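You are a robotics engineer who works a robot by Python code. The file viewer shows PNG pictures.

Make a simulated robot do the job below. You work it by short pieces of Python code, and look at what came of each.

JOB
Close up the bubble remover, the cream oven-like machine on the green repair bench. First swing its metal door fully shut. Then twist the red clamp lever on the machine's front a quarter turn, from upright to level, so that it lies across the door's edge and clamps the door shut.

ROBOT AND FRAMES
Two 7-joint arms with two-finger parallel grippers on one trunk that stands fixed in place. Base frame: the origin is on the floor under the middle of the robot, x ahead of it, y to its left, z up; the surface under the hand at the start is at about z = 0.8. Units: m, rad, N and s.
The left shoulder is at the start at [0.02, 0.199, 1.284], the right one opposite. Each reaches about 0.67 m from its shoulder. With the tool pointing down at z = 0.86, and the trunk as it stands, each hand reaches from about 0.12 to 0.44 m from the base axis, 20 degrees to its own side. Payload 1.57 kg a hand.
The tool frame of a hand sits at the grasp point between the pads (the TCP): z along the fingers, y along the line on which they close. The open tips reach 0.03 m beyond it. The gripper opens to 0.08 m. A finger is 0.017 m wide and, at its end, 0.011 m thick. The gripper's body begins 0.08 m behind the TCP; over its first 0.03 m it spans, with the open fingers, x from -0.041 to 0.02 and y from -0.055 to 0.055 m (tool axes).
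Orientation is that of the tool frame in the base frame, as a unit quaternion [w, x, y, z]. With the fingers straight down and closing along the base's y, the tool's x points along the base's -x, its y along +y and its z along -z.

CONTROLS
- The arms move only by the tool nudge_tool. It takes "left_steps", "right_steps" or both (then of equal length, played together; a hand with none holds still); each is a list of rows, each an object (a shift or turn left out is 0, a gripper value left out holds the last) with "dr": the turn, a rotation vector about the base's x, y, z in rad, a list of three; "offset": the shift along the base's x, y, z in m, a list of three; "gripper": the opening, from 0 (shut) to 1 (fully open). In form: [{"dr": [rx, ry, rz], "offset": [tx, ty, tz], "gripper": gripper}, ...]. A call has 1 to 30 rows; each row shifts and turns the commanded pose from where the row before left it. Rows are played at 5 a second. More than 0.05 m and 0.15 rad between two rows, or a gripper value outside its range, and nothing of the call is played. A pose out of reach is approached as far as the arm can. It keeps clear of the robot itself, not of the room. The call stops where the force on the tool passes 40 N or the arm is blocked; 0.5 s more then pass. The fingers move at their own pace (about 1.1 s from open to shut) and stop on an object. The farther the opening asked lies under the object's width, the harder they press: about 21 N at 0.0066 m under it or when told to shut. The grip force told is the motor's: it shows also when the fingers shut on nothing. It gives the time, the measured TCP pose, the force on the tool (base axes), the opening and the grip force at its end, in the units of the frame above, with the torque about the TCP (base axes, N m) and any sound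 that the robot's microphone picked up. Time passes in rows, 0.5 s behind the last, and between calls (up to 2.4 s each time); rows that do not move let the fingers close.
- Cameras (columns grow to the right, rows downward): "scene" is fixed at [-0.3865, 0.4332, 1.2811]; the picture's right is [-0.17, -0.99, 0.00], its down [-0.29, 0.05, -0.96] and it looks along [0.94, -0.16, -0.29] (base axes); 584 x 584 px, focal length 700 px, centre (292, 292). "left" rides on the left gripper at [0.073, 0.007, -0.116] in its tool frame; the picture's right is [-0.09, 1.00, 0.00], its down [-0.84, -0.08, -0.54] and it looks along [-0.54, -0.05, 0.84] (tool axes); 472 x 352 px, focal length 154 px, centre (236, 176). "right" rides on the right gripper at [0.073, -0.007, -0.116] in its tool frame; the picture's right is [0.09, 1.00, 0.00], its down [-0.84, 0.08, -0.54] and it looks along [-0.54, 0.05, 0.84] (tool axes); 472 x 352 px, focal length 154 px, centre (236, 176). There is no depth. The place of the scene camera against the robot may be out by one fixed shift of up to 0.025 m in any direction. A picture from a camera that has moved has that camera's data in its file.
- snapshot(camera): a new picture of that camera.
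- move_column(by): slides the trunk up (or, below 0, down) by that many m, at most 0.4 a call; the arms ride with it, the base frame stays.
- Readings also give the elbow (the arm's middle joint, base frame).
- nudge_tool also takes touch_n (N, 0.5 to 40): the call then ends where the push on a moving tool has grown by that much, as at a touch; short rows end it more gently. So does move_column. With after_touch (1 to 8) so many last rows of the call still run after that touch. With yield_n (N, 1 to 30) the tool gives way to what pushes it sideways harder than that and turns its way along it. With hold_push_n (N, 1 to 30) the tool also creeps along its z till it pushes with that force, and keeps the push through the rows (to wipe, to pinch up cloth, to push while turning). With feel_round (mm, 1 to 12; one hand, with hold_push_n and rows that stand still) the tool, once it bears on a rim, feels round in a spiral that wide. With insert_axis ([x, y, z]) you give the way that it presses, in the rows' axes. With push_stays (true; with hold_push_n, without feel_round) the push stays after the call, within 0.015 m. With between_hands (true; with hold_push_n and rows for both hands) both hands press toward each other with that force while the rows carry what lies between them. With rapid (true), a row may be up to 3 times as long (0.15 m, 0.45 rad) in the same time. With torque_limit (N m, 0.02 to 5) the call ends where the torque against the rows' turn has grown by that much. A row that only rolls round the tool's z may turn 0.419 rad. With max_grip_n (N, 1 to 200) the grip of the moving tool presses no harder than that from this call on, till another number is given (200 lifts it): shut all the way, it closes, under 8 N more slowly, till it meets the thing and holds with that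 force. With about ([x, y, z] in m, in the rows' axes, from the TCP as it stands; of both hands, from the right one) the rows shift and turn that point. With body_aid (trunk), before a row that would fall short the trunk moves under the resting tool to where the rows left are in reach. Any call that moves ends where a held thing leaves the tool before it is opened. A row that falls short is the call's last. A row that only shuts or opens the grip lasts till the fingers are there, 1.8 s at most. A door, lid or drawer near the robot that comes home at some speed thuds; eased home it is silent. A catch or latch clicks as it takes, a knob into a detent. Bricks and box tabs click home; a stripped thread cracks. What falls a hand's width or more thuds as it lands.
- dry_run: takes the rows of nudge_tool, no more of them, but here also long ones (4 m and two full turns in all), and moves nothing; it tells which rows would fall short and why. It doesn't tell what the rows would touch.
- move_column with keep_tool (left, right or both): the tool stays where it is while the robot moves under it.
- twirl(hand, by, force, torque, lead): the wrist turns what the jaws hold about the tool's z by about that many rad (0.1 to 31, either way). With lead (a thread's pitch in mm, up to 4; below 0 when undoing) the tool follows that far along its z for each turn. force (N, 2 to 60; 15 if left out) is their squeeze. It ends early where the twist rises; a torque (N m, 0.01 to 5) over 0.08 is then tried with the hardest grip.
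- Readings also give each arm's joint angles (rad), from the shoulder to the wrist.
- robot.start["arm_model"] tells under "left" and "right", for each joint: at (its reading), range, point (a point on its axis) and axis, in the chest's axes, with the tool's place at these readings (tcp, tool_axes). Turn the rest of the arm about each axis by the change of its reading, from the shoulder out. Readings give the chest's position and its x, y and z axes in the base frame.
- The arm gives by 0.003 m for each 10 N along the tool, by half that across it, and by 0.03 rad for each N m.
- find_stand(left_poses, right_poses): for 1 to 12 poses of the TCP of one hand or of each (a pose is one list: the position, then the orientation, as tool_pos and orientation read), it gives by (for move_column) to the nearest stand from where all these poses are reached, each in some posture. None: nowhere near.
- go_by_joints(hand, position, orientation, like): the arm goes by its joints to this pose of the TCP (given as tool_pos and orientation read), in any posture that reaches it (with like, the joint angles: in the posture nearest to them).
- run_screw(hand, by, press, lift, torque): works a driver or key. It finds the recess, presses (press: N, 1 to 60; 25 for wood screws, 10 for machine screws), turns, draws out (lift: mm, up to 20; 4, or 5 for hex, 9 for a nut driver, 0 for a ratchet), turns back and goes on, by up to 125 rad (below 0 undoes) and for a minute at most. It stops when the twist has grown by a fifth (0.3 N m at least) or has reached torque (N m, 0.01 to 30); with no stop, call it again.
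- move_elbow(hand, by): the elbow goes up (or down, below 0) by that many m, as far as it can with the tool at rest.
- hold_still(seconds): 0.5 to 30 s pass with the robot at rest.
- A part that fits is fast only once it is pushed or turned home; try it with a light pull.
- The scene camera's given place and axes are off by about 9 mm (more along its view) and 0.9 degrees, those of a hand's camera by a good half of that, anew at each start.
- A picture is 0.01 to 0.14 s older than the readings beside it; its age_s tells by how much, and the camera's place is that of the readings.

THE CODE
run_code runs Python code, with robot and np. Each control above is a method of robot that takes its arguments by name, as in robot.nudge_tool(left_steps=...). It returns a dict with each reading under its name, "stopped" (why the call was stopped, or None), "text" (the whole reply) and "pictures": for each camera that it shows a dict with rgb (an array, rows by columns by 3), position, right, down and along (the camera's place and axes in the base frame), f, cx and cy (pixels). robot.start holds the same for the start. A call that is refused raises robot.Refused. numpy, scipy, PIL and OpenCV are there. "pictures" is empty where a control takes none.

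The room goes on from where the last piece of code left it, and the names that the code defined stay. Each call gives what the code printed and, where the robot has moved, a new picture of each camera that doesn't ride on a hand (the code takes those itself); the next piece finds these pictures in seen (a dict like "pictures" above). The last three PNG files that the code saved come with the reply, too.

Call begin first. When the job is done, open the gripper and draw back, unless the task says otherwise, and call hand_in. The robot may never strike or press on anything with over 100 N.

Request:
begin()

```text
The code runs in /workdir/runs/start0.
clock: 0.0
left_tool_pos: [0.312, 0.3703, 1.1297]
left_orientation: [0.001, 0.0, 1.0, 0.0]
left_wrist_force: [1.4, 0.3, -0.1]
left_ft_torque: [0.03, 0.03, 0.03]
left_grip_width: 0.0799
left_grasp_force: 0.1
left_joint angles: [1.019, 1.22, -0.635, 1.698, 1.429, -1.997, 0.361]
left_elbow: [0.1144, 0.4177, 1.2534]
right_tool_pos: [0.2901, 0.0575, 1.1597]
right_orientation: [0.0, 0.001, 1.0, -0.001]
right_wrist_force: [-0.4, 0.4, 0.3]
right_ft_torque: [-0.03, 0.0, 0.01]
right_grip_width: 0.0801
right_grasp_force: 0.1
right_joint angles: [1.618, -0.089, -1.267, 1.438, -1.564, 1.873, -1.607]
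right_elbow: [0.2539, -0.1533, 1.3056]
trunk travel left (down, up): [-0.659, 0.581]
chest position: [-0.0007, -0.0009, 1.2845]
chest axes: [[1.0, 0.0, 0.0], [0.0, 1.0, 0.0], [0.0, 0.0, 1.0]]
at 0 s; pictures: scene
```

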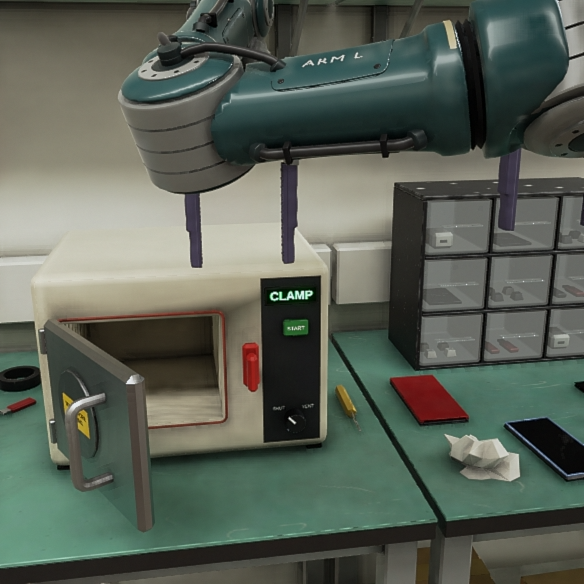

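```python
from PIL import Image
print(robot.start.keys())
print(robot.start['arm_model'])
P={}
for c in ['scene','left','right']:
    r=robot.snapshot(camera=c)
    p=r['pictures'][c]; P[c]=p
    print(c,{k:v for k,v in p.items() if k!='rgb'})
    im=Image.fromarray(p['rgb']); im=im.resize((im.width*2,im.height*2),Image.LANCZOS); im.save(c+'.png')
```

```text
dict_keys(['stopped', 'text', 'clock', 'left_tool_pos', 'left_orientation', 'left_wrist_force', 'left_ft_torque', 'left_grip_width', 'left_grasp_force', 'left_joint angles', 'left_elbow', 'right_tool_pos', 'right_orientation', 'right_wrist_force', 'right_ft_torque', 'right_grip_width', 'right_grasp_force', 'right_joint angles', 'right_elbow', 'trunk travel left (down, up)', 'chest position', 'chest axes', 'pictures', 'arm_model'])
{'left': {'at': [1.01962, 1.21999, -0.63547, 1.69855, 1.42995, -1.99683, 0.36198], 'range': [[-1.15192, 2.96706], [-0.40143, 2.56563], [-2.56563, 2.56563], [0.03491, 2.51327], [-2.86234, 2.86234], [-2.00713, 2.00713], [-3.00197, 3.00197]], 'point': [[0.02, 0.1378, 0.0], [0.02, 0.1989, 0.0], [0.041, 0.2663, -0.0129], [0.1135, 0.4182, -0.0327], [0.1843, 0.4192, -0.0069], [0.3122, 0.3709, 0.0552], [0.3122, 0.3708, 0.0002]], 'axis': [[0.0, -1.0, 0.0], [0.5236, 0.0, 0.8519], [-0.2928, -0.9391, 0.1799], [0.333, -0.2766, -0.9015], [-0.8517, 0.322, -0.4134], [-0.3538, -0.9353, 0.0005], [0.0, 0.0005, 1.0]], 'slides': [False, False, False, False, False, False, False], 'tcp': [0.3122, 0.3707, -0.1548], 'tool_axes': [[-1.0, -0.0003, 0.0], [-0.0003, 1.0, -0.0005], [0.0, -0.0005, -1.0]]}, 'right': {'at': [1.61827, -0.08831, -1.26798, 1.43763, -1.56399, 1.87239, -1.60675], 'range': [[-1.15192, 2.96706], [-0.40143, 2.56563], [-2.56563, 2.56563], [0.03491, 2.51327], [-2.86234, 2.86234], [-2.00713, 2.00713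], [-3.00197, 3.00197]], 'point': [[0.02, -0.1378, 0.0], [0.02, -0.1989, 0.0], [0.0914, -0.1926, 0.0034], [0.2554, -0.1529, 0.019], [0.2841, -0.0866, 0.0402], [0.2893, 0.0567, 0.0849], [0.2894, 0.0567, 0.0299]], 'axis': [[0.0, -1.0, 0.0], [0.0474, 0.0, -0.9989], [0.995, 0.0881, 0.0473], [-0.019, -0.2971, 0.9547], [0.0348, 0.9541, 0.2976], [-0.9993, 0.0369, -0.0013], [0.0013, 0.0006, -1.0]], 'slides': [False, False, False, False, False, False, False], 'tcp': [0.2896, 0.0568, -0.1251], 'tool_axes': [[-1.0, 0.0009, -0.0013], [0.0009, 1.0, 0.0006], [0.0013, 0.0006, -1.0]]}}
scene {'position': array([-0.3865,  0.4332,  1.2811]), 'right': array([-0.1681, -0.9858,  0.    ]), 'down': array([-0.2887,  0.0492, -0.9562]), 'along': array([ 0.9426, -0.1607, -0.2928]), 'f': 699.9, 'cx': 292.0, 'cy': 292.0, 'age_s': 0.05}
left {'position': array([0.2385, 0.378 , 1.2448]), 'right': array([ 0.0922,  0.9958, -0.0015]), 'down': array([ 0.8369, -0.0767,  0.542 ]), 'along': array([ 0.5395, -0.0513, -0.8404]), 'f': 154.2, 'cx': 236.0, 'cy': 176.0, 'age_s': 0.031}
right {'position': array([0.2162, 0.0497, 1.2736]), 'right': array([-9.170e-02,  9.958e-01,  1.000e-04]), 'down': array([0.8366, 0.0769, 0.5423]), 'along': array([ 0.54  ,  0.0498, -0.8402]), 'f': 154.2, 'cx': 236.0, 'cy': 176.0, 'age_s': 0.037}
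at 0 s; pictures: scene.png, left.png, right.png
```

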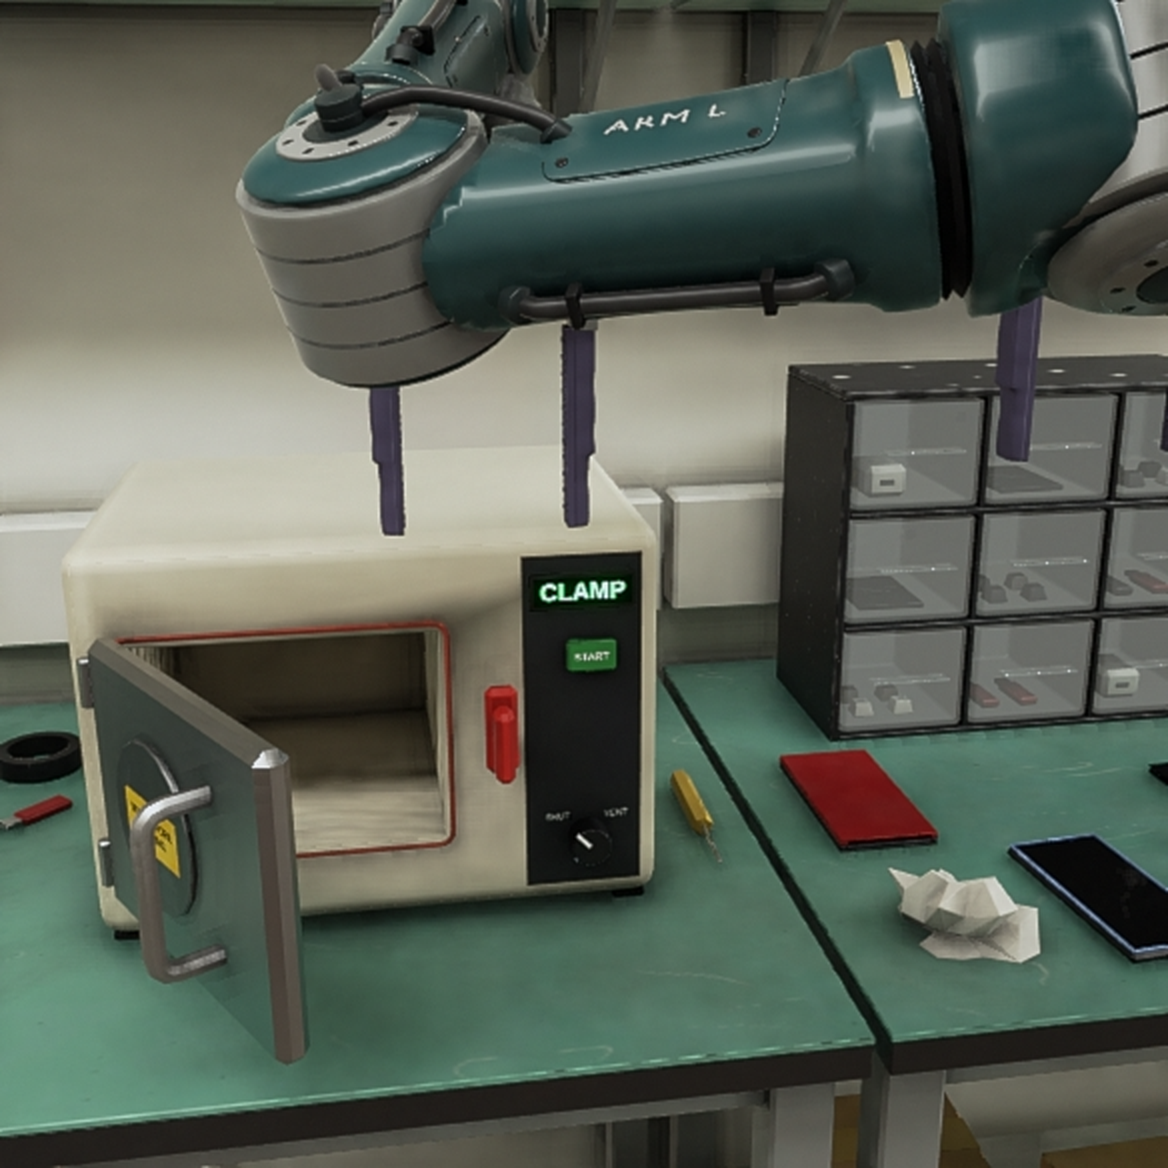

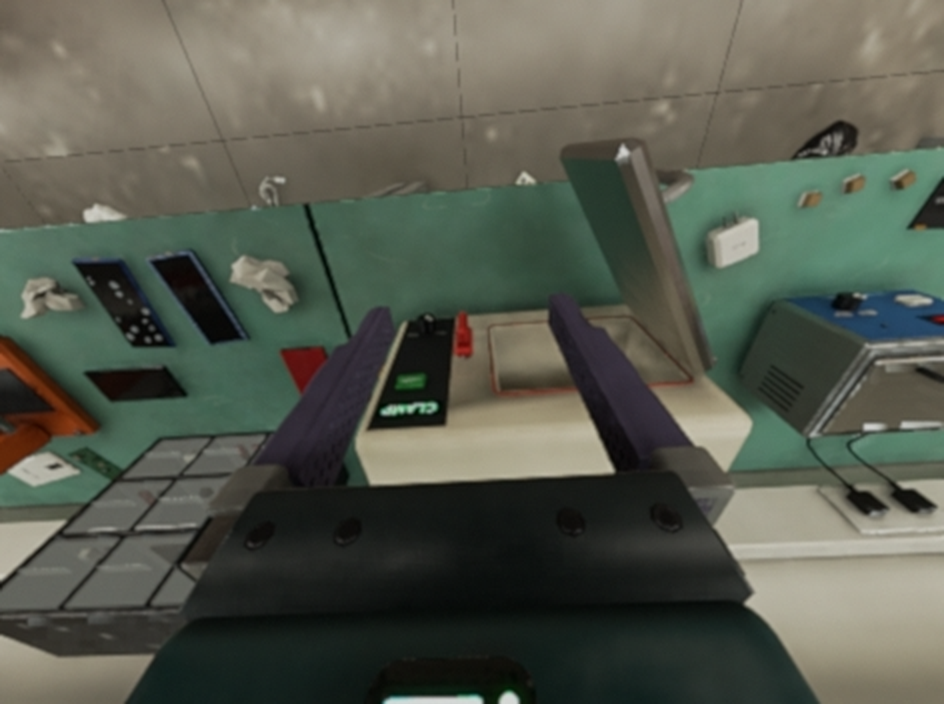

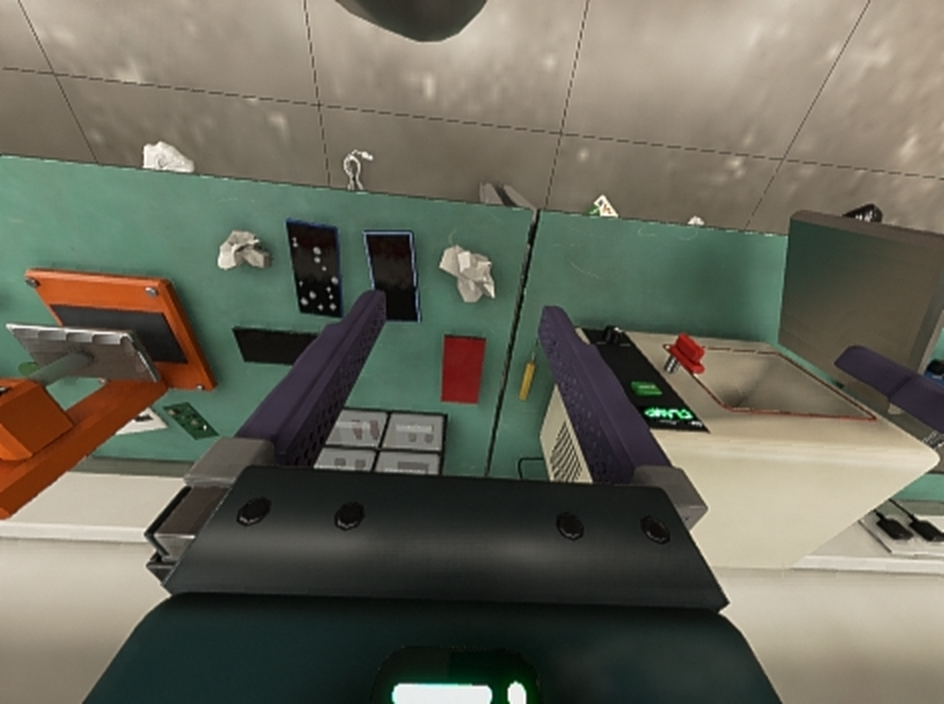

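```python
from PIL import ImageDraw
from scipy.spatial.transform import Rotation as Rot
def ray(p,u,v):
    d=p['along']+p['right']*(u-p['cx'])/p['f']+p['down']*(v-p['cy'])/p['f']
    return np.array(p['position']),d/np.linalg.norm(d)
def tri(*obs):
    A=np.zeros((3,3));b=np.zeros(3)
    for p,u,v in obs:
        o,d=ray(p,u,v);M=np.eye(3)-np.outer(d,d);A+=M;b+=M@o
    x=np.linalg.solve(A,b)
    return x.round(4),[np.round(np.array(proj(p,x))-[u,v],1).tolist() for p,u,v in obs]
def proj(p,x):
    d=np.array(x)-p['position'];z=d@p['along']
    return p['cx']+p['f']*(d@p['right'])/z,p['cy']+p['f']*(d@p['down'])/z
def onplane(p,u,v,ax,val):
    o,d=ray(p,u,v);return (o+d*(val-o[ax])/d[ax]).round(4)
def crop(p,box,name,s=6,step=10,pts=()):
    im=Image.fromarray(p['rgb']).crop(box);im=im.resize((im.width*s,im.height*s),Image.BICUBIC)
    d=ImageDraw.Draw(im)
    for u in range(-(-box[0]//step)*step,box[2],step):
        d.line([((u-box[0])*s,0),((u-box[0])*s,8)],fill='yellow');d.text(((u-box[0])*s+2,8),str(u),fill='yellow')
    for v in range(-(-box[1]//step)*step,box[3],step):
        d.line([(0,(v-box[1])*s),(8,(v-box[1])*s)],fill='yellow');d.text((10,(v-box[1])*s-4),str(v),fill='yellow')
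    for x in pts:
        u,v=proj(p,x);u=(u-box[0])*s;v=(v-box[1])*s
        d.ellipse([u-3,v-3,u+3,v+3],outline='cyan')
    im.save(name)
crop(P['scene'],(20,260,340,550),'a.png',4,20)
crop(P['left'],(170,55,390,235),'b.png',6)
crop(P['right'],(270,90,472,250),'c.png',6)
```

```text
at 0 s; pictures: a.png, b.png, c.png
```

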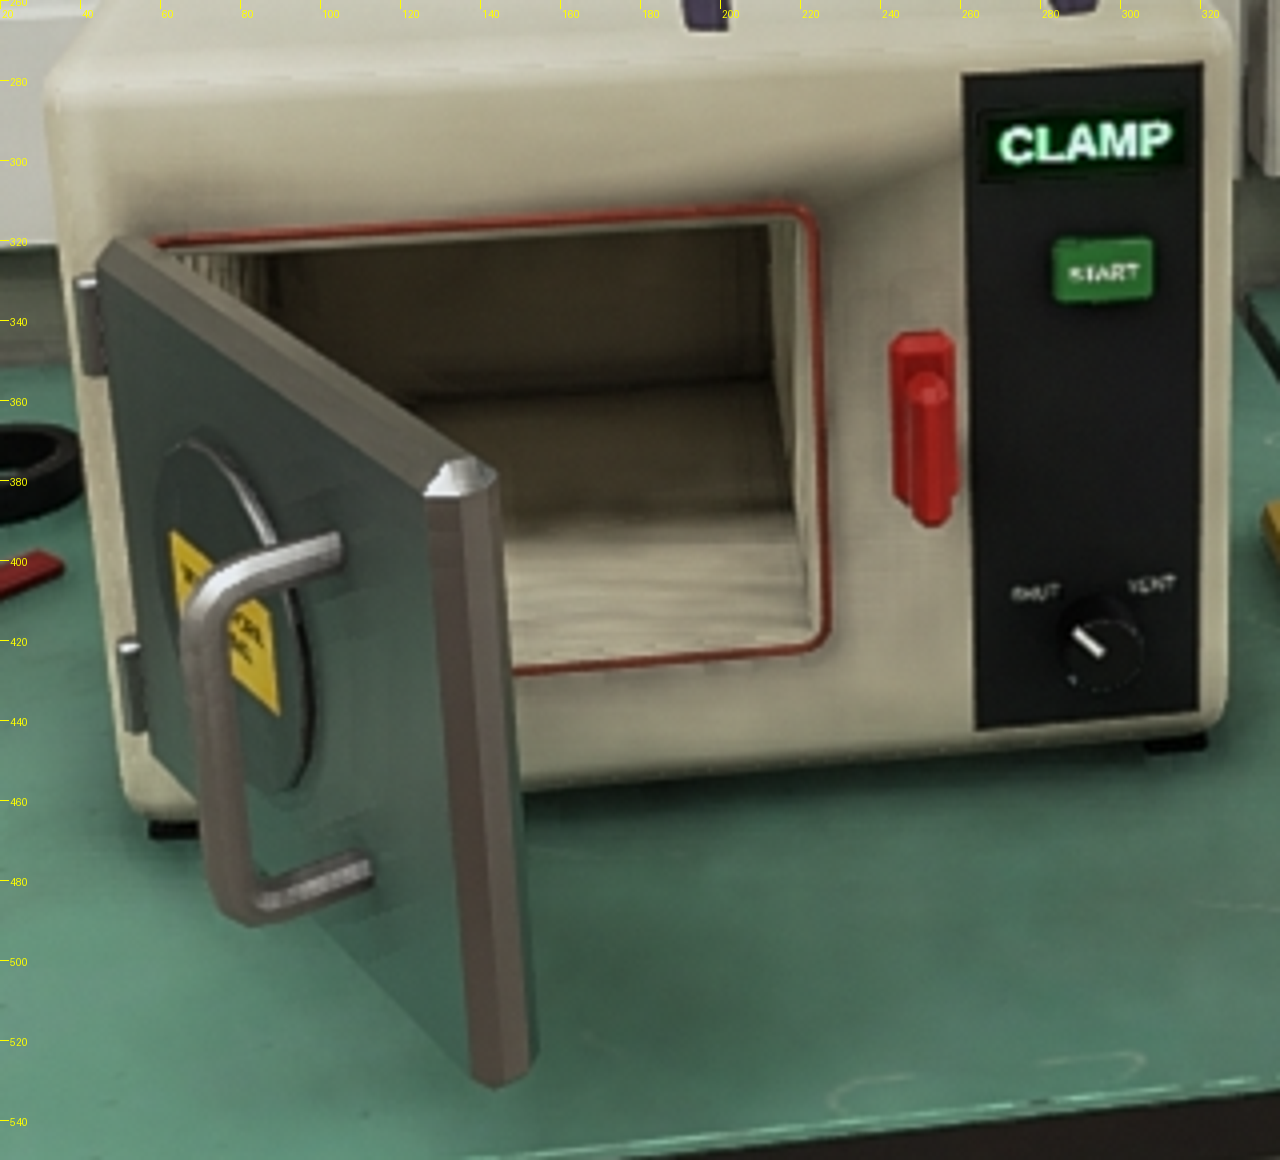

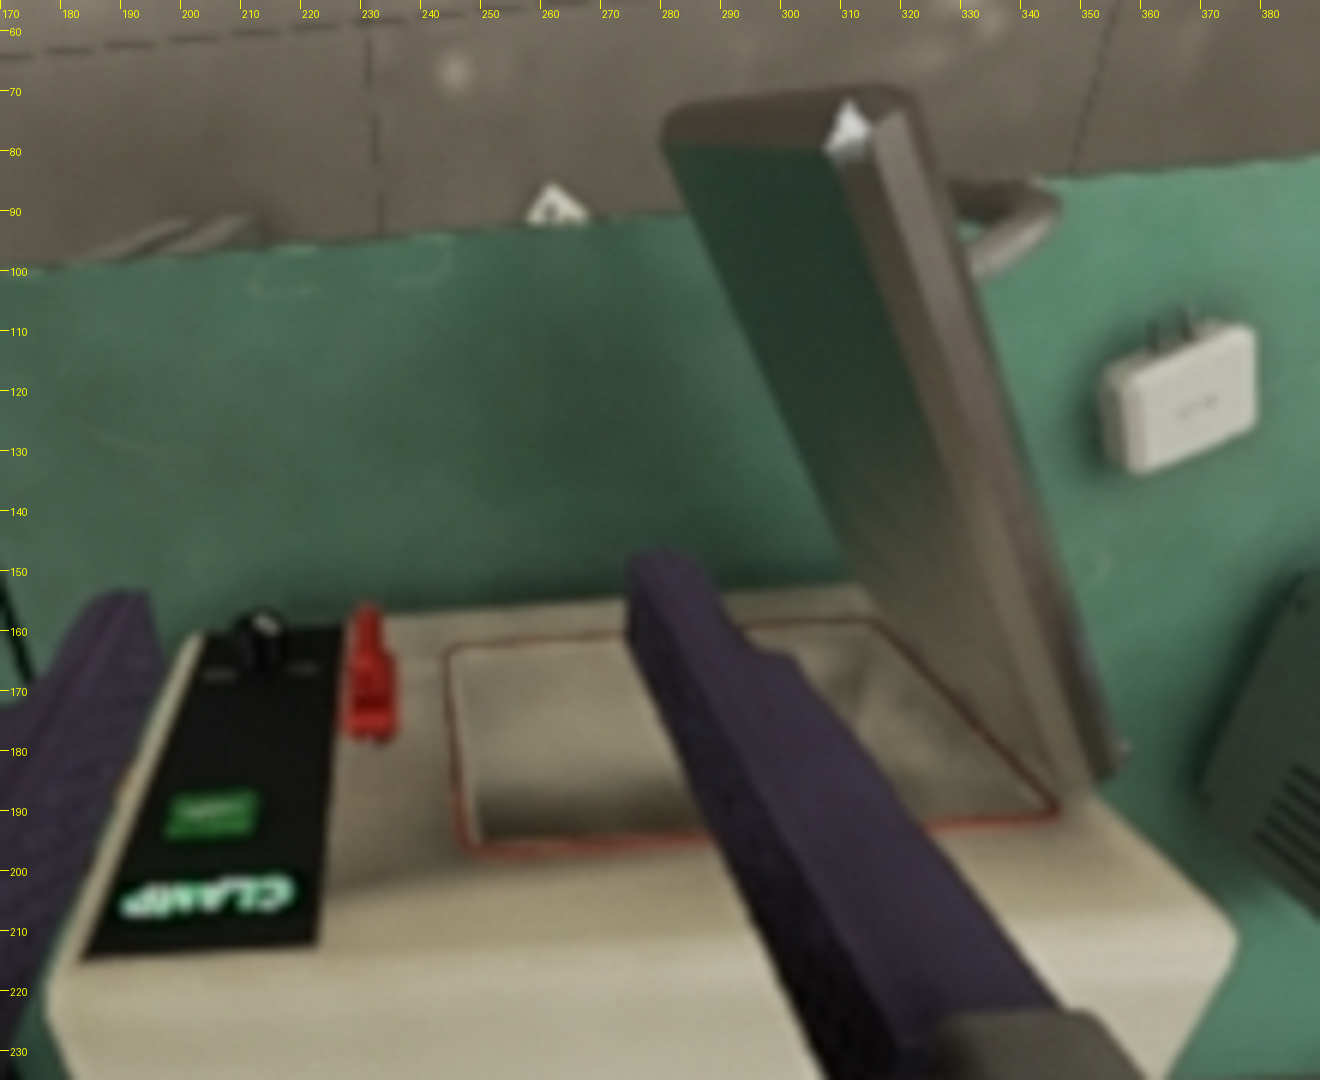

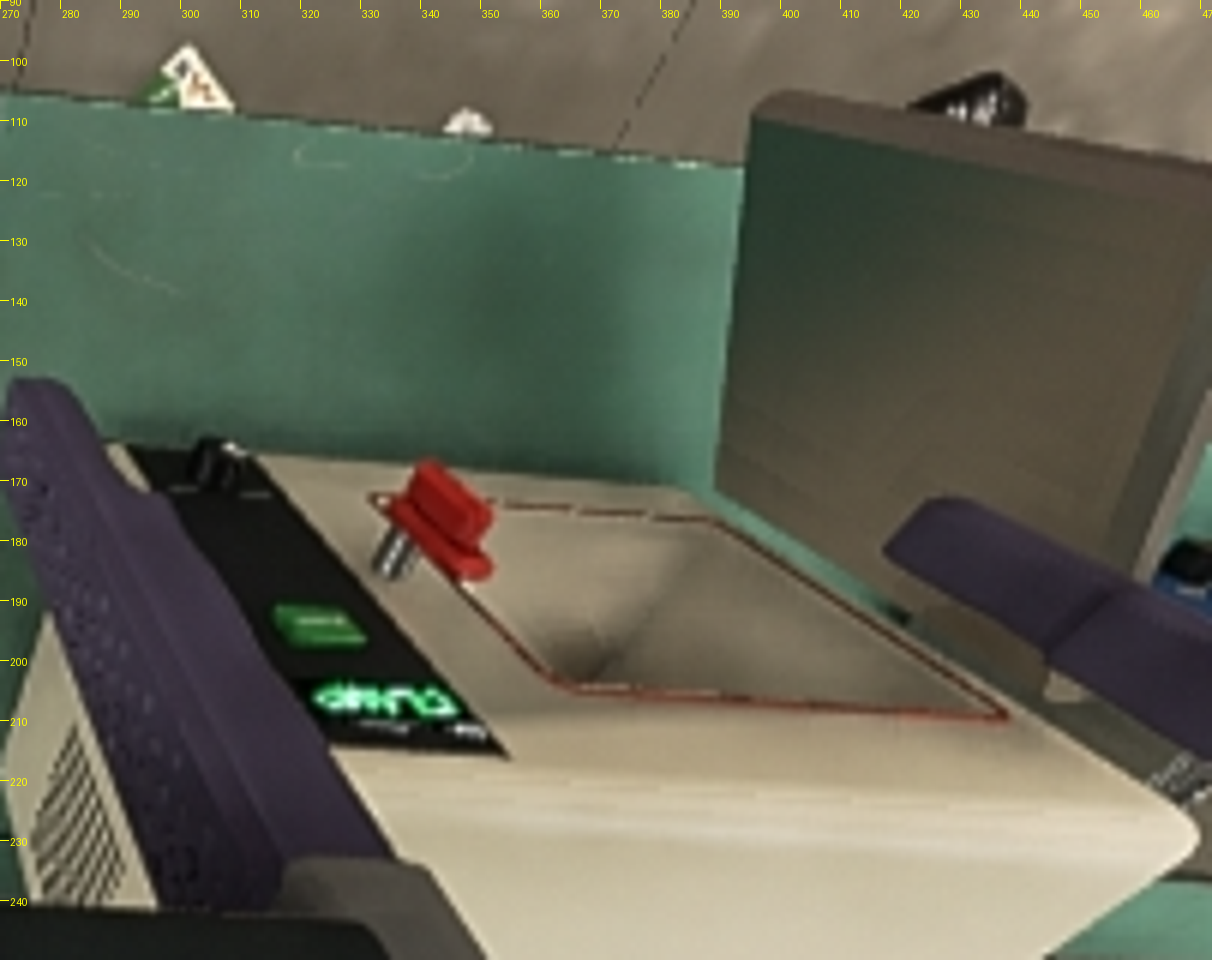

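```python
S,L,R=P['scene'],P['left'],P['right']
F={
'panelTL':[(S,260.5,278.3),(L,223,212.5),(R,355,216.3)],
'panelBL':[(S,264,442.3),(L,227.5,159.3),(R,312.5,165.5)],
'panelBR':[(S,319.7,437.5),(L,204,160.3),(R,290.5,164)],
'panelTR':[(S,320.7,275.5),(L,183,215.3)],
'start':[(S,296,328),(L,205.5,190),(R,323,193.3)],
'sealTR':[(S,222,312.5),(L,248,196.5),(R,363.5,204.3)],
'sealBR':[(S,225.5,420.5),(L,244.7,163.7),(R,331.5,173)],
'sealTL':[(L,346.3,190.5),(R,437.5,209.3)],
'sealBL':[(L,315,158.3),(R,388,176.5)],
'doorTopFree':[(S,135.5,378),(L,315,76)],
'doorBotFree':[(S,145,530),(L,282,75),(R,398,106.5)],
'doorTopHinge':[(S,50,321),(L,352.5,183)],
'finTop':[(S,252,356),(L,231.5,166),(R,350,175)],
'finBot':[(S,253,389),(L,231,156.5),(R,341.5,167)],
'barTop':[(S,250.5,344.5),(L,231.5,176),(R,349.5,185)],
'handleTop':[(S,72,411),(L,344,89)],
'hinge':[(S,42,330.5),(L,357.3,179.3)],
}
for k,o in F.items():
    print(k,tri(*o), 'hands only', tri(*[x for x in o if x[0] is not S])[0] if len([x for x in o if x[0] is not S])==2 else '')
```

```text
panelTL (array([0.4479, 0.332 , 1.0403]), [[-1.0, 1.2], [-1.1, -0.0], [0.6, 0.7]]) hands only [0.4496 0.3335 1.0378]
panelBL (array([0.4475, 0.3308, 0.8143]), [[-1.3, -0.9], [-0.2, -1.0], [-0.5, 0.5]]) hands only [0.4474 0.3314 0.8159]
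panelBR (array([0.4473, 0.2555, 0.8134]), [[-1.9, -0.0], [-0.7, -0.2], [-0.2, 0.1]]) hands only [0.4485 0.257  0.8116]
panelTR (array([0.4491, 0.2556, 1.0406]), [[-1.4, 0.7], [-1.1, 0.4]]) hands only 
start (array([0.4413, 0.2887, 0.9747]), [[-1.4, 0.7], [-1.1, -0.3], [0.1, 0.6]]) hands only [0.4429 0.2902 0.9721]
sealTR (array([0.4476, 0.3813, 0.9989]), [[-1.0, 0.7], [-0.9, -0.5], [0.4, 0.7]]) hands only [0.4494 0.3831 0.9962]
sealBR (array([0.4506, 0.3815, 0.8489]), [[-1.5, -0.5], [-0.6, -0.6], [-0.2, 0.3]]) hands only [0.4515 0.3829 0.848 ]
sealTL (array([0.4535, 0.5853, 0.9923]), [[-0.3, -1.3], [0.2, 1.1]]) hands only [0.4535 0.5853 0.9923]
sealBL (array([0.4552, 0.5875, 0.8383]), [[-0.1, -1.3], [-0.2, 1.0]]) hands only [0.4552 0.5875 0.8383]
doorTopFree (array([0.2472, 0.4784, 1.0064]), [[-1.2, -0.5], [-1.0, -0.0]]) hands only 
doorBotFree (array([0.2442, 0.4783, 0.8371]), [[0.2, 0.7], [-0.3, -0.4], [0.2, 0.5]]) hands only [0.2441 0.4797 0.8341]
doorTopHinge (array([0.4278, 0.5826, 1.0067]), [[0.6, 0.5], [0.6, 0.2]]) hands only 
finTop (array([0.3957, 0.3499, 0.9566]), [[-0.9, 2.5], [-1.6, -0.5], [1.2, 1.6]]) hands only [0.3984 0.3527 0.9494]
finBot (array([0.3935, 0.3495, 0.9161]), [[-0.8, 0.9], [-0.8, -0.2], [0.4, 0.6]]) hands only [0.3948 0.351  0.9125]
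barTop (array([0.4154, 0.3497, 0.9666]), [[-1.1, 0.4], [-0.8, -0.3], [0.2, 0.4]]) hands only [0.4166 0.3512 0.9644]
handleTop (array([0.2703, 0.5438, 0.9659]), [[-1.4, -0.8], [-1.1, -0.1]]) hands only 
hinge (array([0.4251, 0.5937, 0.9979]), [[-0.8, -0.7], [-0.7, -0.3]]) hands only
at 0 s; pictures: none, as the robot has not moved
```

```python
state={}
def upd(r):
    state.update({k:v for k,v in r.items() if k not in('pictures',)});return r
upd(robot.start)
def q2R(q): return Rot.from_quat([q[1],q[2],q[3],q[0]])
def R2q(Rr):
    q=Rr.as_quat();return [q[3],q[0],q[1],q[2]]
Rdown=Rot.from_matrix(np.array([[-1,0,0],[0,1,0],[0,0,-1.]]))
def ori(pitch,yaw=0,roll=0):
    return Rot.from_euler('z',yaw,degrees=True)*Rot.from_euler('y',-pitch,degrees=True)*Rdown*Rot.from_euler('z',roll,degrees=True)
def rows_to(hand,pos,Rt=None,step=0.02,astep=0.08,grip=None,p0=None,R0=None):
    p0=np.array(state[hand+'_tool_pos']) if p0 is None else np.array(p0)
    R0=q2R(state[hand+'_orientation']) if R0 is None else R0
    dp=np.array(pos)-p0
    dr=(Rt*R0.inv()).as_rotvec() if Rt is not None else np.zeros(3)
    n=int(max(1,np.ceil(np.linalg.norm(dp)/step),np.ceil(np.linalg.norm(dr)/astep)))
    rows=[{'offset':(dp/n).tolist(),'dr':(dr/n).tolist()} for _ in range(n)]
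    if grip is not None:
        for r in rows:r['gripper']=grip
    return rows
def go(hand,pos,Rt=None,step=0.02,astep=0.08,grip=None,**kw):
    rows=rows_to(hand,pos,Rt,step,astep,grip)
    r=upd(robot.nudge_tool(**{hand+'_steps':rows},**kw));return r
def snap(c,name=None,s=2):
    p=robot.snapshot(camera=c)['pictures'][c]
    if name:
        im=Image.fromarray(p['rgb']);im.resize((im.width*s,im.height*s),Image.LANCZOS).save(name)
    return p
for sgn in (1,-1):
    print(proj(S,np.array([0.312,0.3703+sgn*0.045,1.0997])), proj(L,np.array([0.312,0.3703+sgn*0.045,1.0997])))
rows=rows_to('left',[0.25,0.56,1.10],ori(45),grip=0)
print(robot.dry_run(left_steps=rows)['text'])
rows2=rows_to('left',[0.22,0.55,1.0],ori(45),p0=[0.25,0.56,1.10],R0=ori(45),step=0.05)
rows3=rows_to('left',[0.40,0.41,1.0],ori(45),p0=[0.22,0.55,1.0],R0=ori(45),step=0.05)
print(robot.dry_run(left_steps=rows+rows2+rows3)['text'])
```

```text
(np.float64(194.25254615661288), np.float64(263.50720184049044)) (np.float64(278.6224641631044), np.float64(156.69338877693014))
(np.float64(281.3890174080863), np.float64(259.82053016249836)) (np.float64(193.31143135555467), np.float64(163.7146282748261))
every row is in reach
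every row is in reach
at 0 s; pictures: scene
```

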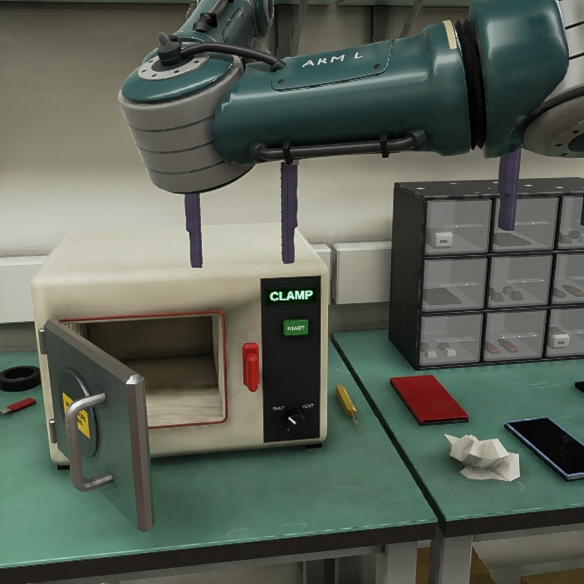

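```python
r=go('left',[0.25,0.56,1.10],ori(45),grip=0)
print(r['text'])
L2=snap('left','a.png',3)
```

```text
clock: 2.7
left_tool_pos: [0.2499, 0.5618, 1.1003]
left_orientation: [0.383, 0.0, 0.924, -0.001]
left_wrist_force: [-0.1, -0.3, -0.3]
left_ft_torque: [-0.03, -0.01, -0.01]
left_grip_width: 0.0
left_grasp_force: 15.9
left_joint angles: [1.344, 2.051, -1.634, 1.499, 2.321, -0.716, -0.925]
left_elbow: [-0.0644, 0.4236, 1.3002]
right_tool_pos: [0.2901, 0.0575, 1.1597]
right_orientation: [0.0, 0.001, 1.0, -0.001]
right_wrist_force: [-0.3, -0.6, 0.1]
right_ft_torque: [-0.01, 0.01, -0.06]
right_grip_width: 0.0801
right_grasp_force: 0.0
right_joint angles: [1.621, -0.089, -1.265, 1.435, -1.562, 1.874, -1.607]
right_elbow: [0.255, -0.1529, 1.3045]
left joints allow a turn about the tool's z of: [2.269, -1.745]
trunk travel left (down, up): [-0.659, 0.581]
chest position: [-0.0006, -0.0003, 1.2828]
chest axes: [[1.0, 0.0, 0.0], [0.0, 1.0, 0.0], [0.0, 0.0, 1.0]]
at 3 s; pictures: scene, a.png
```

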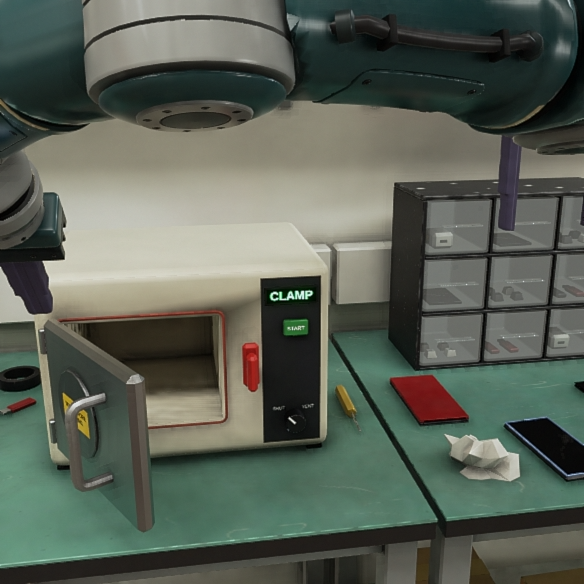

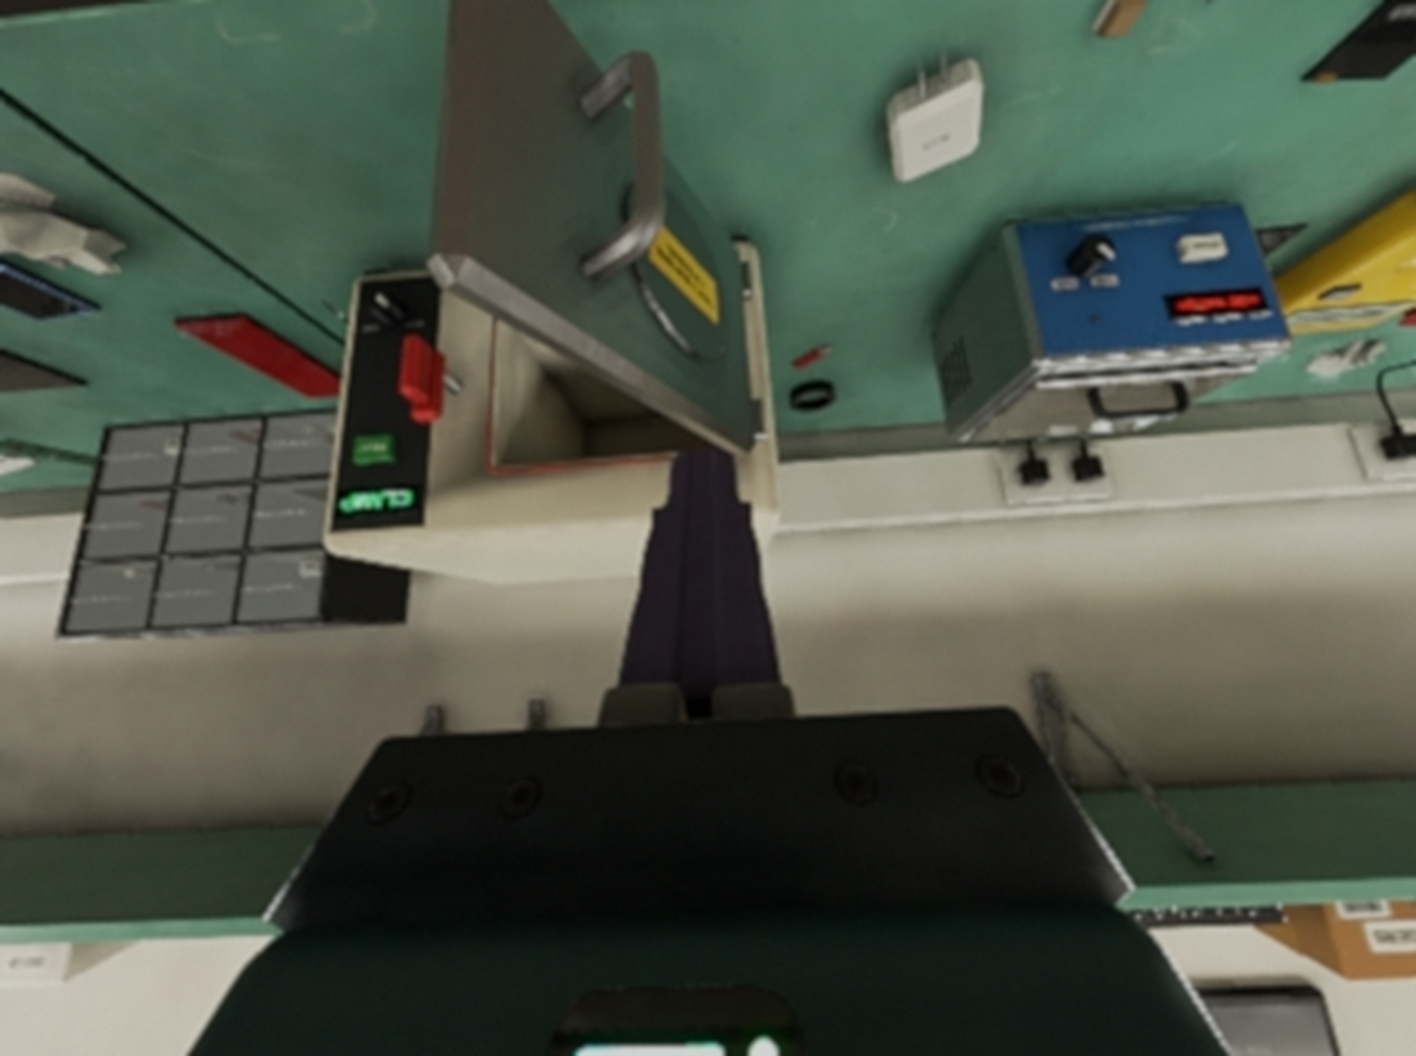

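```python
G={'doorTopFree':(448/3,268/3),'handleRootTop':(590/3,268/3),'handleRootBot':(590/3,108/3),'hinge':(760/3,437/3),'panelTL':(423/3,523/3),'panelTR':(333/3,530/3),'sealTR':(492/3,471/3),'barTop':(425/3,415/3),'start':(374/3,448/3),'handleTop':(648/3,228/3)}
F['handleRootTop']=[(S,105,396.5)];F['handleRootBot']=[(S,112.5,476.5)]
for k,(u,v) in G.items():
    print(k,tri(*F[k],(L2,u,v)))
print('shaft base',tri((R,334.5,185),(L2,457/3,388/3)))
crop(L2,(100,70,270,190),'a.png',8)
```

```text
doorTopFree (array([0.2462, 0.478 , 1.0063]), [[-0.8, 0.0], [-1.2, -0.8], [1.2, 1.3]])
handleRootTop (array([0.2922, 0.5121, 0.9683]), [[0.1, -0.2], [0.1, -0.1]])
handleRootBot (array([0.2947, 0.5121, 0.8729]), [[-0.2, 0.1], [-0.1, 0.2]])
hinge (array([0.424 , 0.5925, 0.9998]), [[-0.1, -2.0], [-0.5, -0.2], [0.2, -0.9]])
panelTL (array([0.4478, 0.3319, 1.0397]), [[-0.8, 1.7], [-1.1, -0.3], [0.3, 0.4], [0.4, 0.7]])
panelTR (array([0.4518, 0.2547, 1.0383]), [[-1.1, 1.9], [-0.8, 0.4], [-0.1, 0.6]])
sealTR (array([0.4485, 0.3819, 0.9988]), [[-1.6, 0.5], [-0.6, -0.2], [0.5, 1.0], [-0.8, -0.6]])
barTop (array([0.4155, 0.3498, 0.9662]), [[-1.2, 0.7], [-0.8, -0.3], [0.1, 0.4], [-0.0, 0.3]])
start (array([0.442 , 0.289 , 0.9745]), [[-1.8, 0.7], [-0.8, -0.2], [0.1, 0.8], [-0.6, -0.3]])
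handleTop (array([0.2711, 0.5429, 0.9679]), [[-0.6, -3.0], [-1.1, 0.6], [0.2, -2.8]])
shaft base (array([0.4481, 0.3505, 0.9238]), [[0.3, 0.7], [-0.6, -0.8]])
at 3 s; pictures: a.png
```

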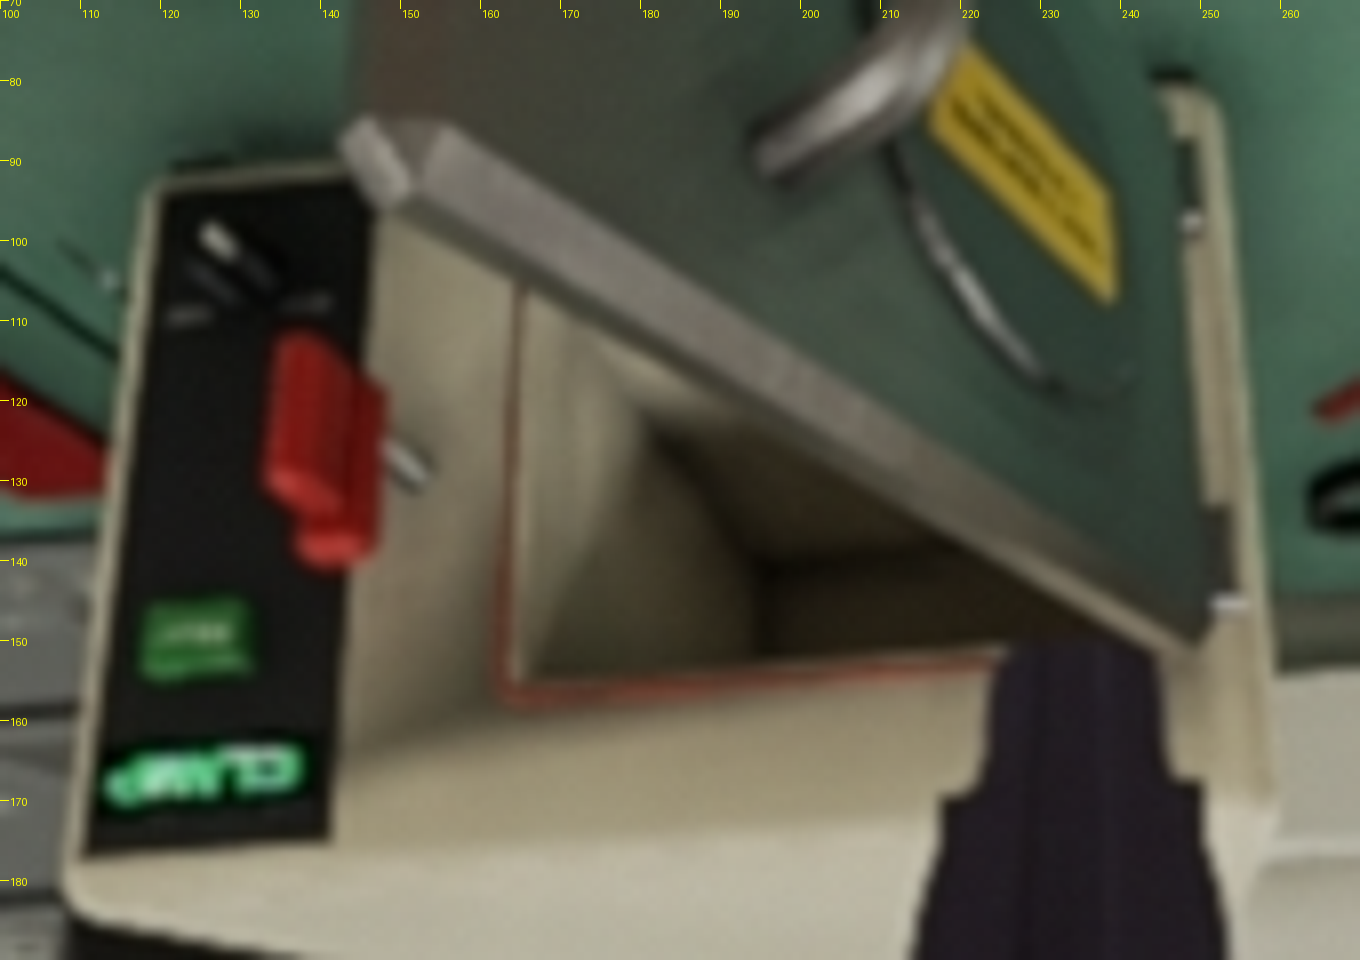

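```python
H=np.array([0.425,0.593]);rad=0.188
def tcp_at(phi):
    a=np.radians(phi);c=H+rad*np.array([-np.sin(a),-np.cos(a)])
    return np.array([c[0]-0.027,c[1]+0.009,1.0])
def brief(r,h='left'):
    print({k:r[k] for k in ['stopped','clock',h+'_tool_pos',h+'_orientation',h+'_wrist_force',h+'_ft_torque',h+'_grip_width',h+'_elbow']})
    for l in r['text'].split('\n'):
        if any(w in l.lower() for w in ['sound','click','thud','heard','mean','short','microphone']):print('  >',l)
def arc(phis,**kw):
    p=np.array(state['left_tool_pos']);rows=[]
    for ph in phis:
        t=tcp_at(ph);rows.append({'offset':(t-p).tolist()});p=t
    return upd(robot.nudge_tool(left_steps=rows,**kw))
t=tcp_at(68)
brief(go('left',[t[0],t[1],1.06],ori(45)))
brief(go('left',t,ori(45),step=0.01,touch_n=6))
L3=snap('left','a.png',2)
if not state['stopped']:
    r=arc(np.arange(66.5,44,-1.5),touch_n=10);print(r['text'])
    snap('left','b.png',2)
```

```text
{'stopped': None, 'clock': 3.7, 'left_tool_pos': [0.2267, 0.5307, 1.0599], 'left_orientation': [0.383, 0.0, 0.924, 0.0], 'left_wrist_force': [0.9, 0.2, -0.7], 'left_ft_torque': [-0.01, 0.01, -0.01], 'left_grip_width': 0.0, 'left_elbow': [-0.0873, 0.4156, 1.2967]}
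{'stopped': None, 'clock': 6.5, 'left_tool_pos': [0.2222, 0.5297, 0.9995], 'left_orientation': [0.383, -0.001, 0.924, 0.001], 'left_wrist_force': [0.1, -0.3, 0.1], 'left_ft_torque': [-0.01, -0.01, -0.02], 'left_grip_width': 0.0, 'left_elbow': [-0.0804, 0.4172, 1.2589]}
clock: 9.9
left_tool_pos: [0.2618, 0.4705, 0.9996]
left_orientation: [0.382, -0.001, 0.924, 0.001]
left_wrist_force: [-0.3, 0.7, -0.1]
left_ft_torque: [0.02, 0.01, 0.01]
left_grip_width: 0.0
left_grasp_force: 16.7
left_joint angles: [1.218, 1.951, -1.965, 1.861, 2.26, -0.084, -0.833]
left_elbow: [-0.0447, 0.4306, 1.2955]
right_tool_pos: [0.2901, 0.0576, 1.1597]
right_orientation: [0.0, 0.001, 1.0, -0.001]
right_wrist_force: [0.5, 0.6, -0.3]
right_ft_torque: [0.01, 0.01, -0.01]
right_grip_width: 0.0801
right_grasp_force: 0.0
right_joint angles: [1.621, -0.089, -1.265, 1.436, -1.562, 1.874, -1.607]
right_elbow: [0.255, -0.1529, 1.3045]
left joints allow a turn about the tool's z of: [2.618, -4.363]
trunk travel left (down, up): [-0.659, 0.581]
chest position: [-0.0006, -0.0003, 1.2828]
chest axes: [[1.0, 0.0, 0.0001], [0.0, 1.0, 0.0001], [-0.0001, -0.0001, 1.0]]
at 10 s; pictures: scene, a.png, b.png
```

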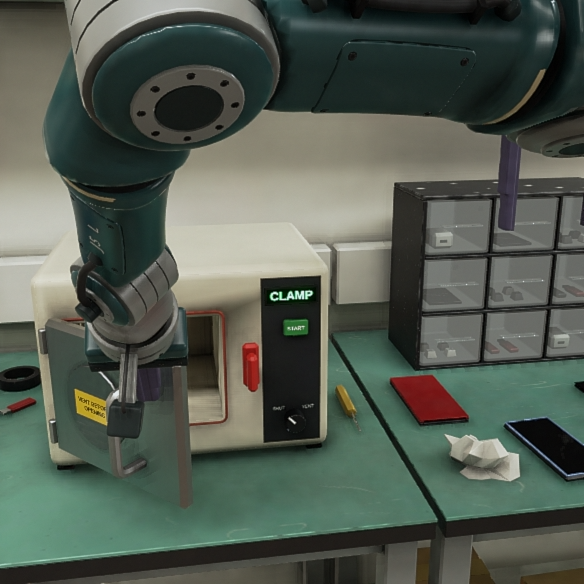

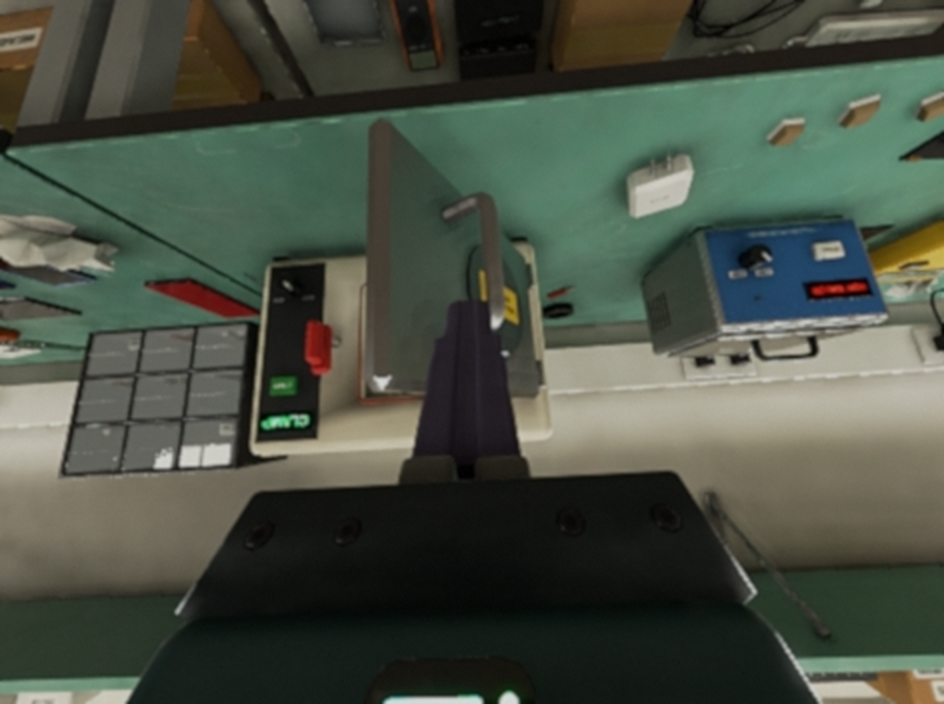

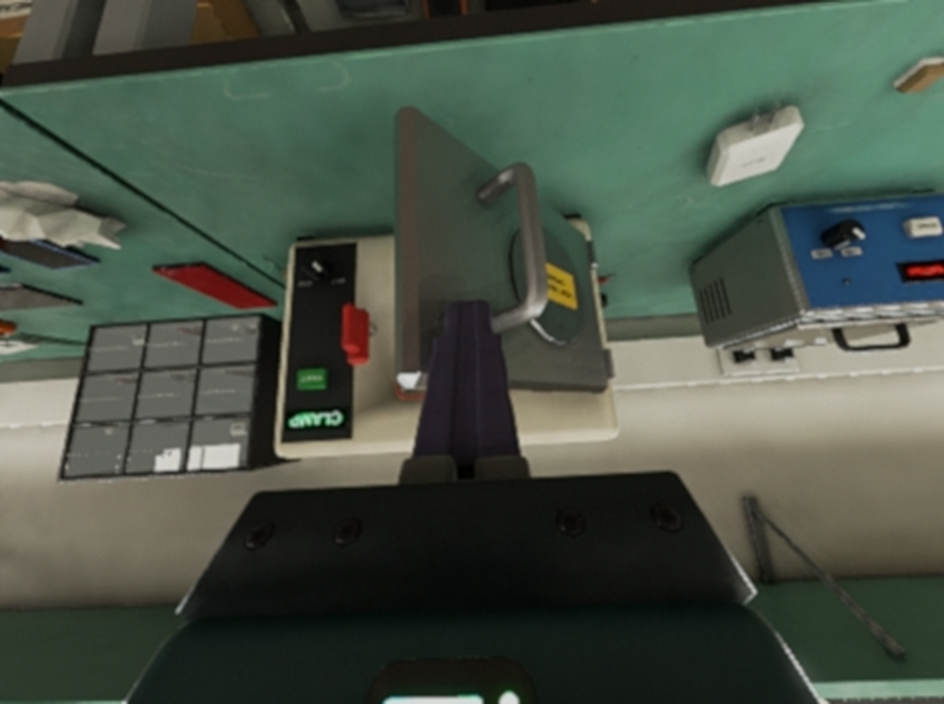

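```python
r=arc(np.arange(43.5,7,-1.5),touch_n=10);print(r['text'])
snap('left','a.png',2);R2=snap('right','b.png',2)
```

```text
clock: 16.2
left_tool_pos: [0.3746, 0.4164, 0.9996]
left_orientation: [0.382, 0.0, 0.924, 0.001]
left_wrist_force: [-0.7, -0.5, 0.4]
left_ft_torque: [0.02, -0.03, 0.02]
left_grip_width: 0.0
left_grasp_force: 16.5
left_joint angles: [1.497, 1.583, -2.068, 1.801, 0.782, -0.311, 0.808]
left_elbow: [0.0384, 0.4376, 1.268]
right_tool_pos: [0.29, 0.0575, 1.1597]
right_orientation: [0.0, 0.001, 1.0, -0.001]
right_wrist_force: [0.3, -0.3, -0.8]
right_ft_torque: [-0.02, 0.01, -0.03]
right_grip_width: 0.0801
right_grasp_force: 0.1
right_joint angles: [1.641, -0.084, -1.285, 1.433, -1.539, 1.857, -1.607]
right_elbow: [0.2565, -0.1539, 1.3059]
left joints allow a turn about the tool's z of: [3.84, -2.094]
trunk travel left (down, up): [-0.659, 0.581]
chest position: [-0.0005, -0.0001, 1.2821]
chest axes: [[1.0, 0.0, -0.0001], [0.0, 1.0, 0.0], [0.0001, 0.0, 1.0]]
at 16 s; pictures: scene, a.png, b.png
```

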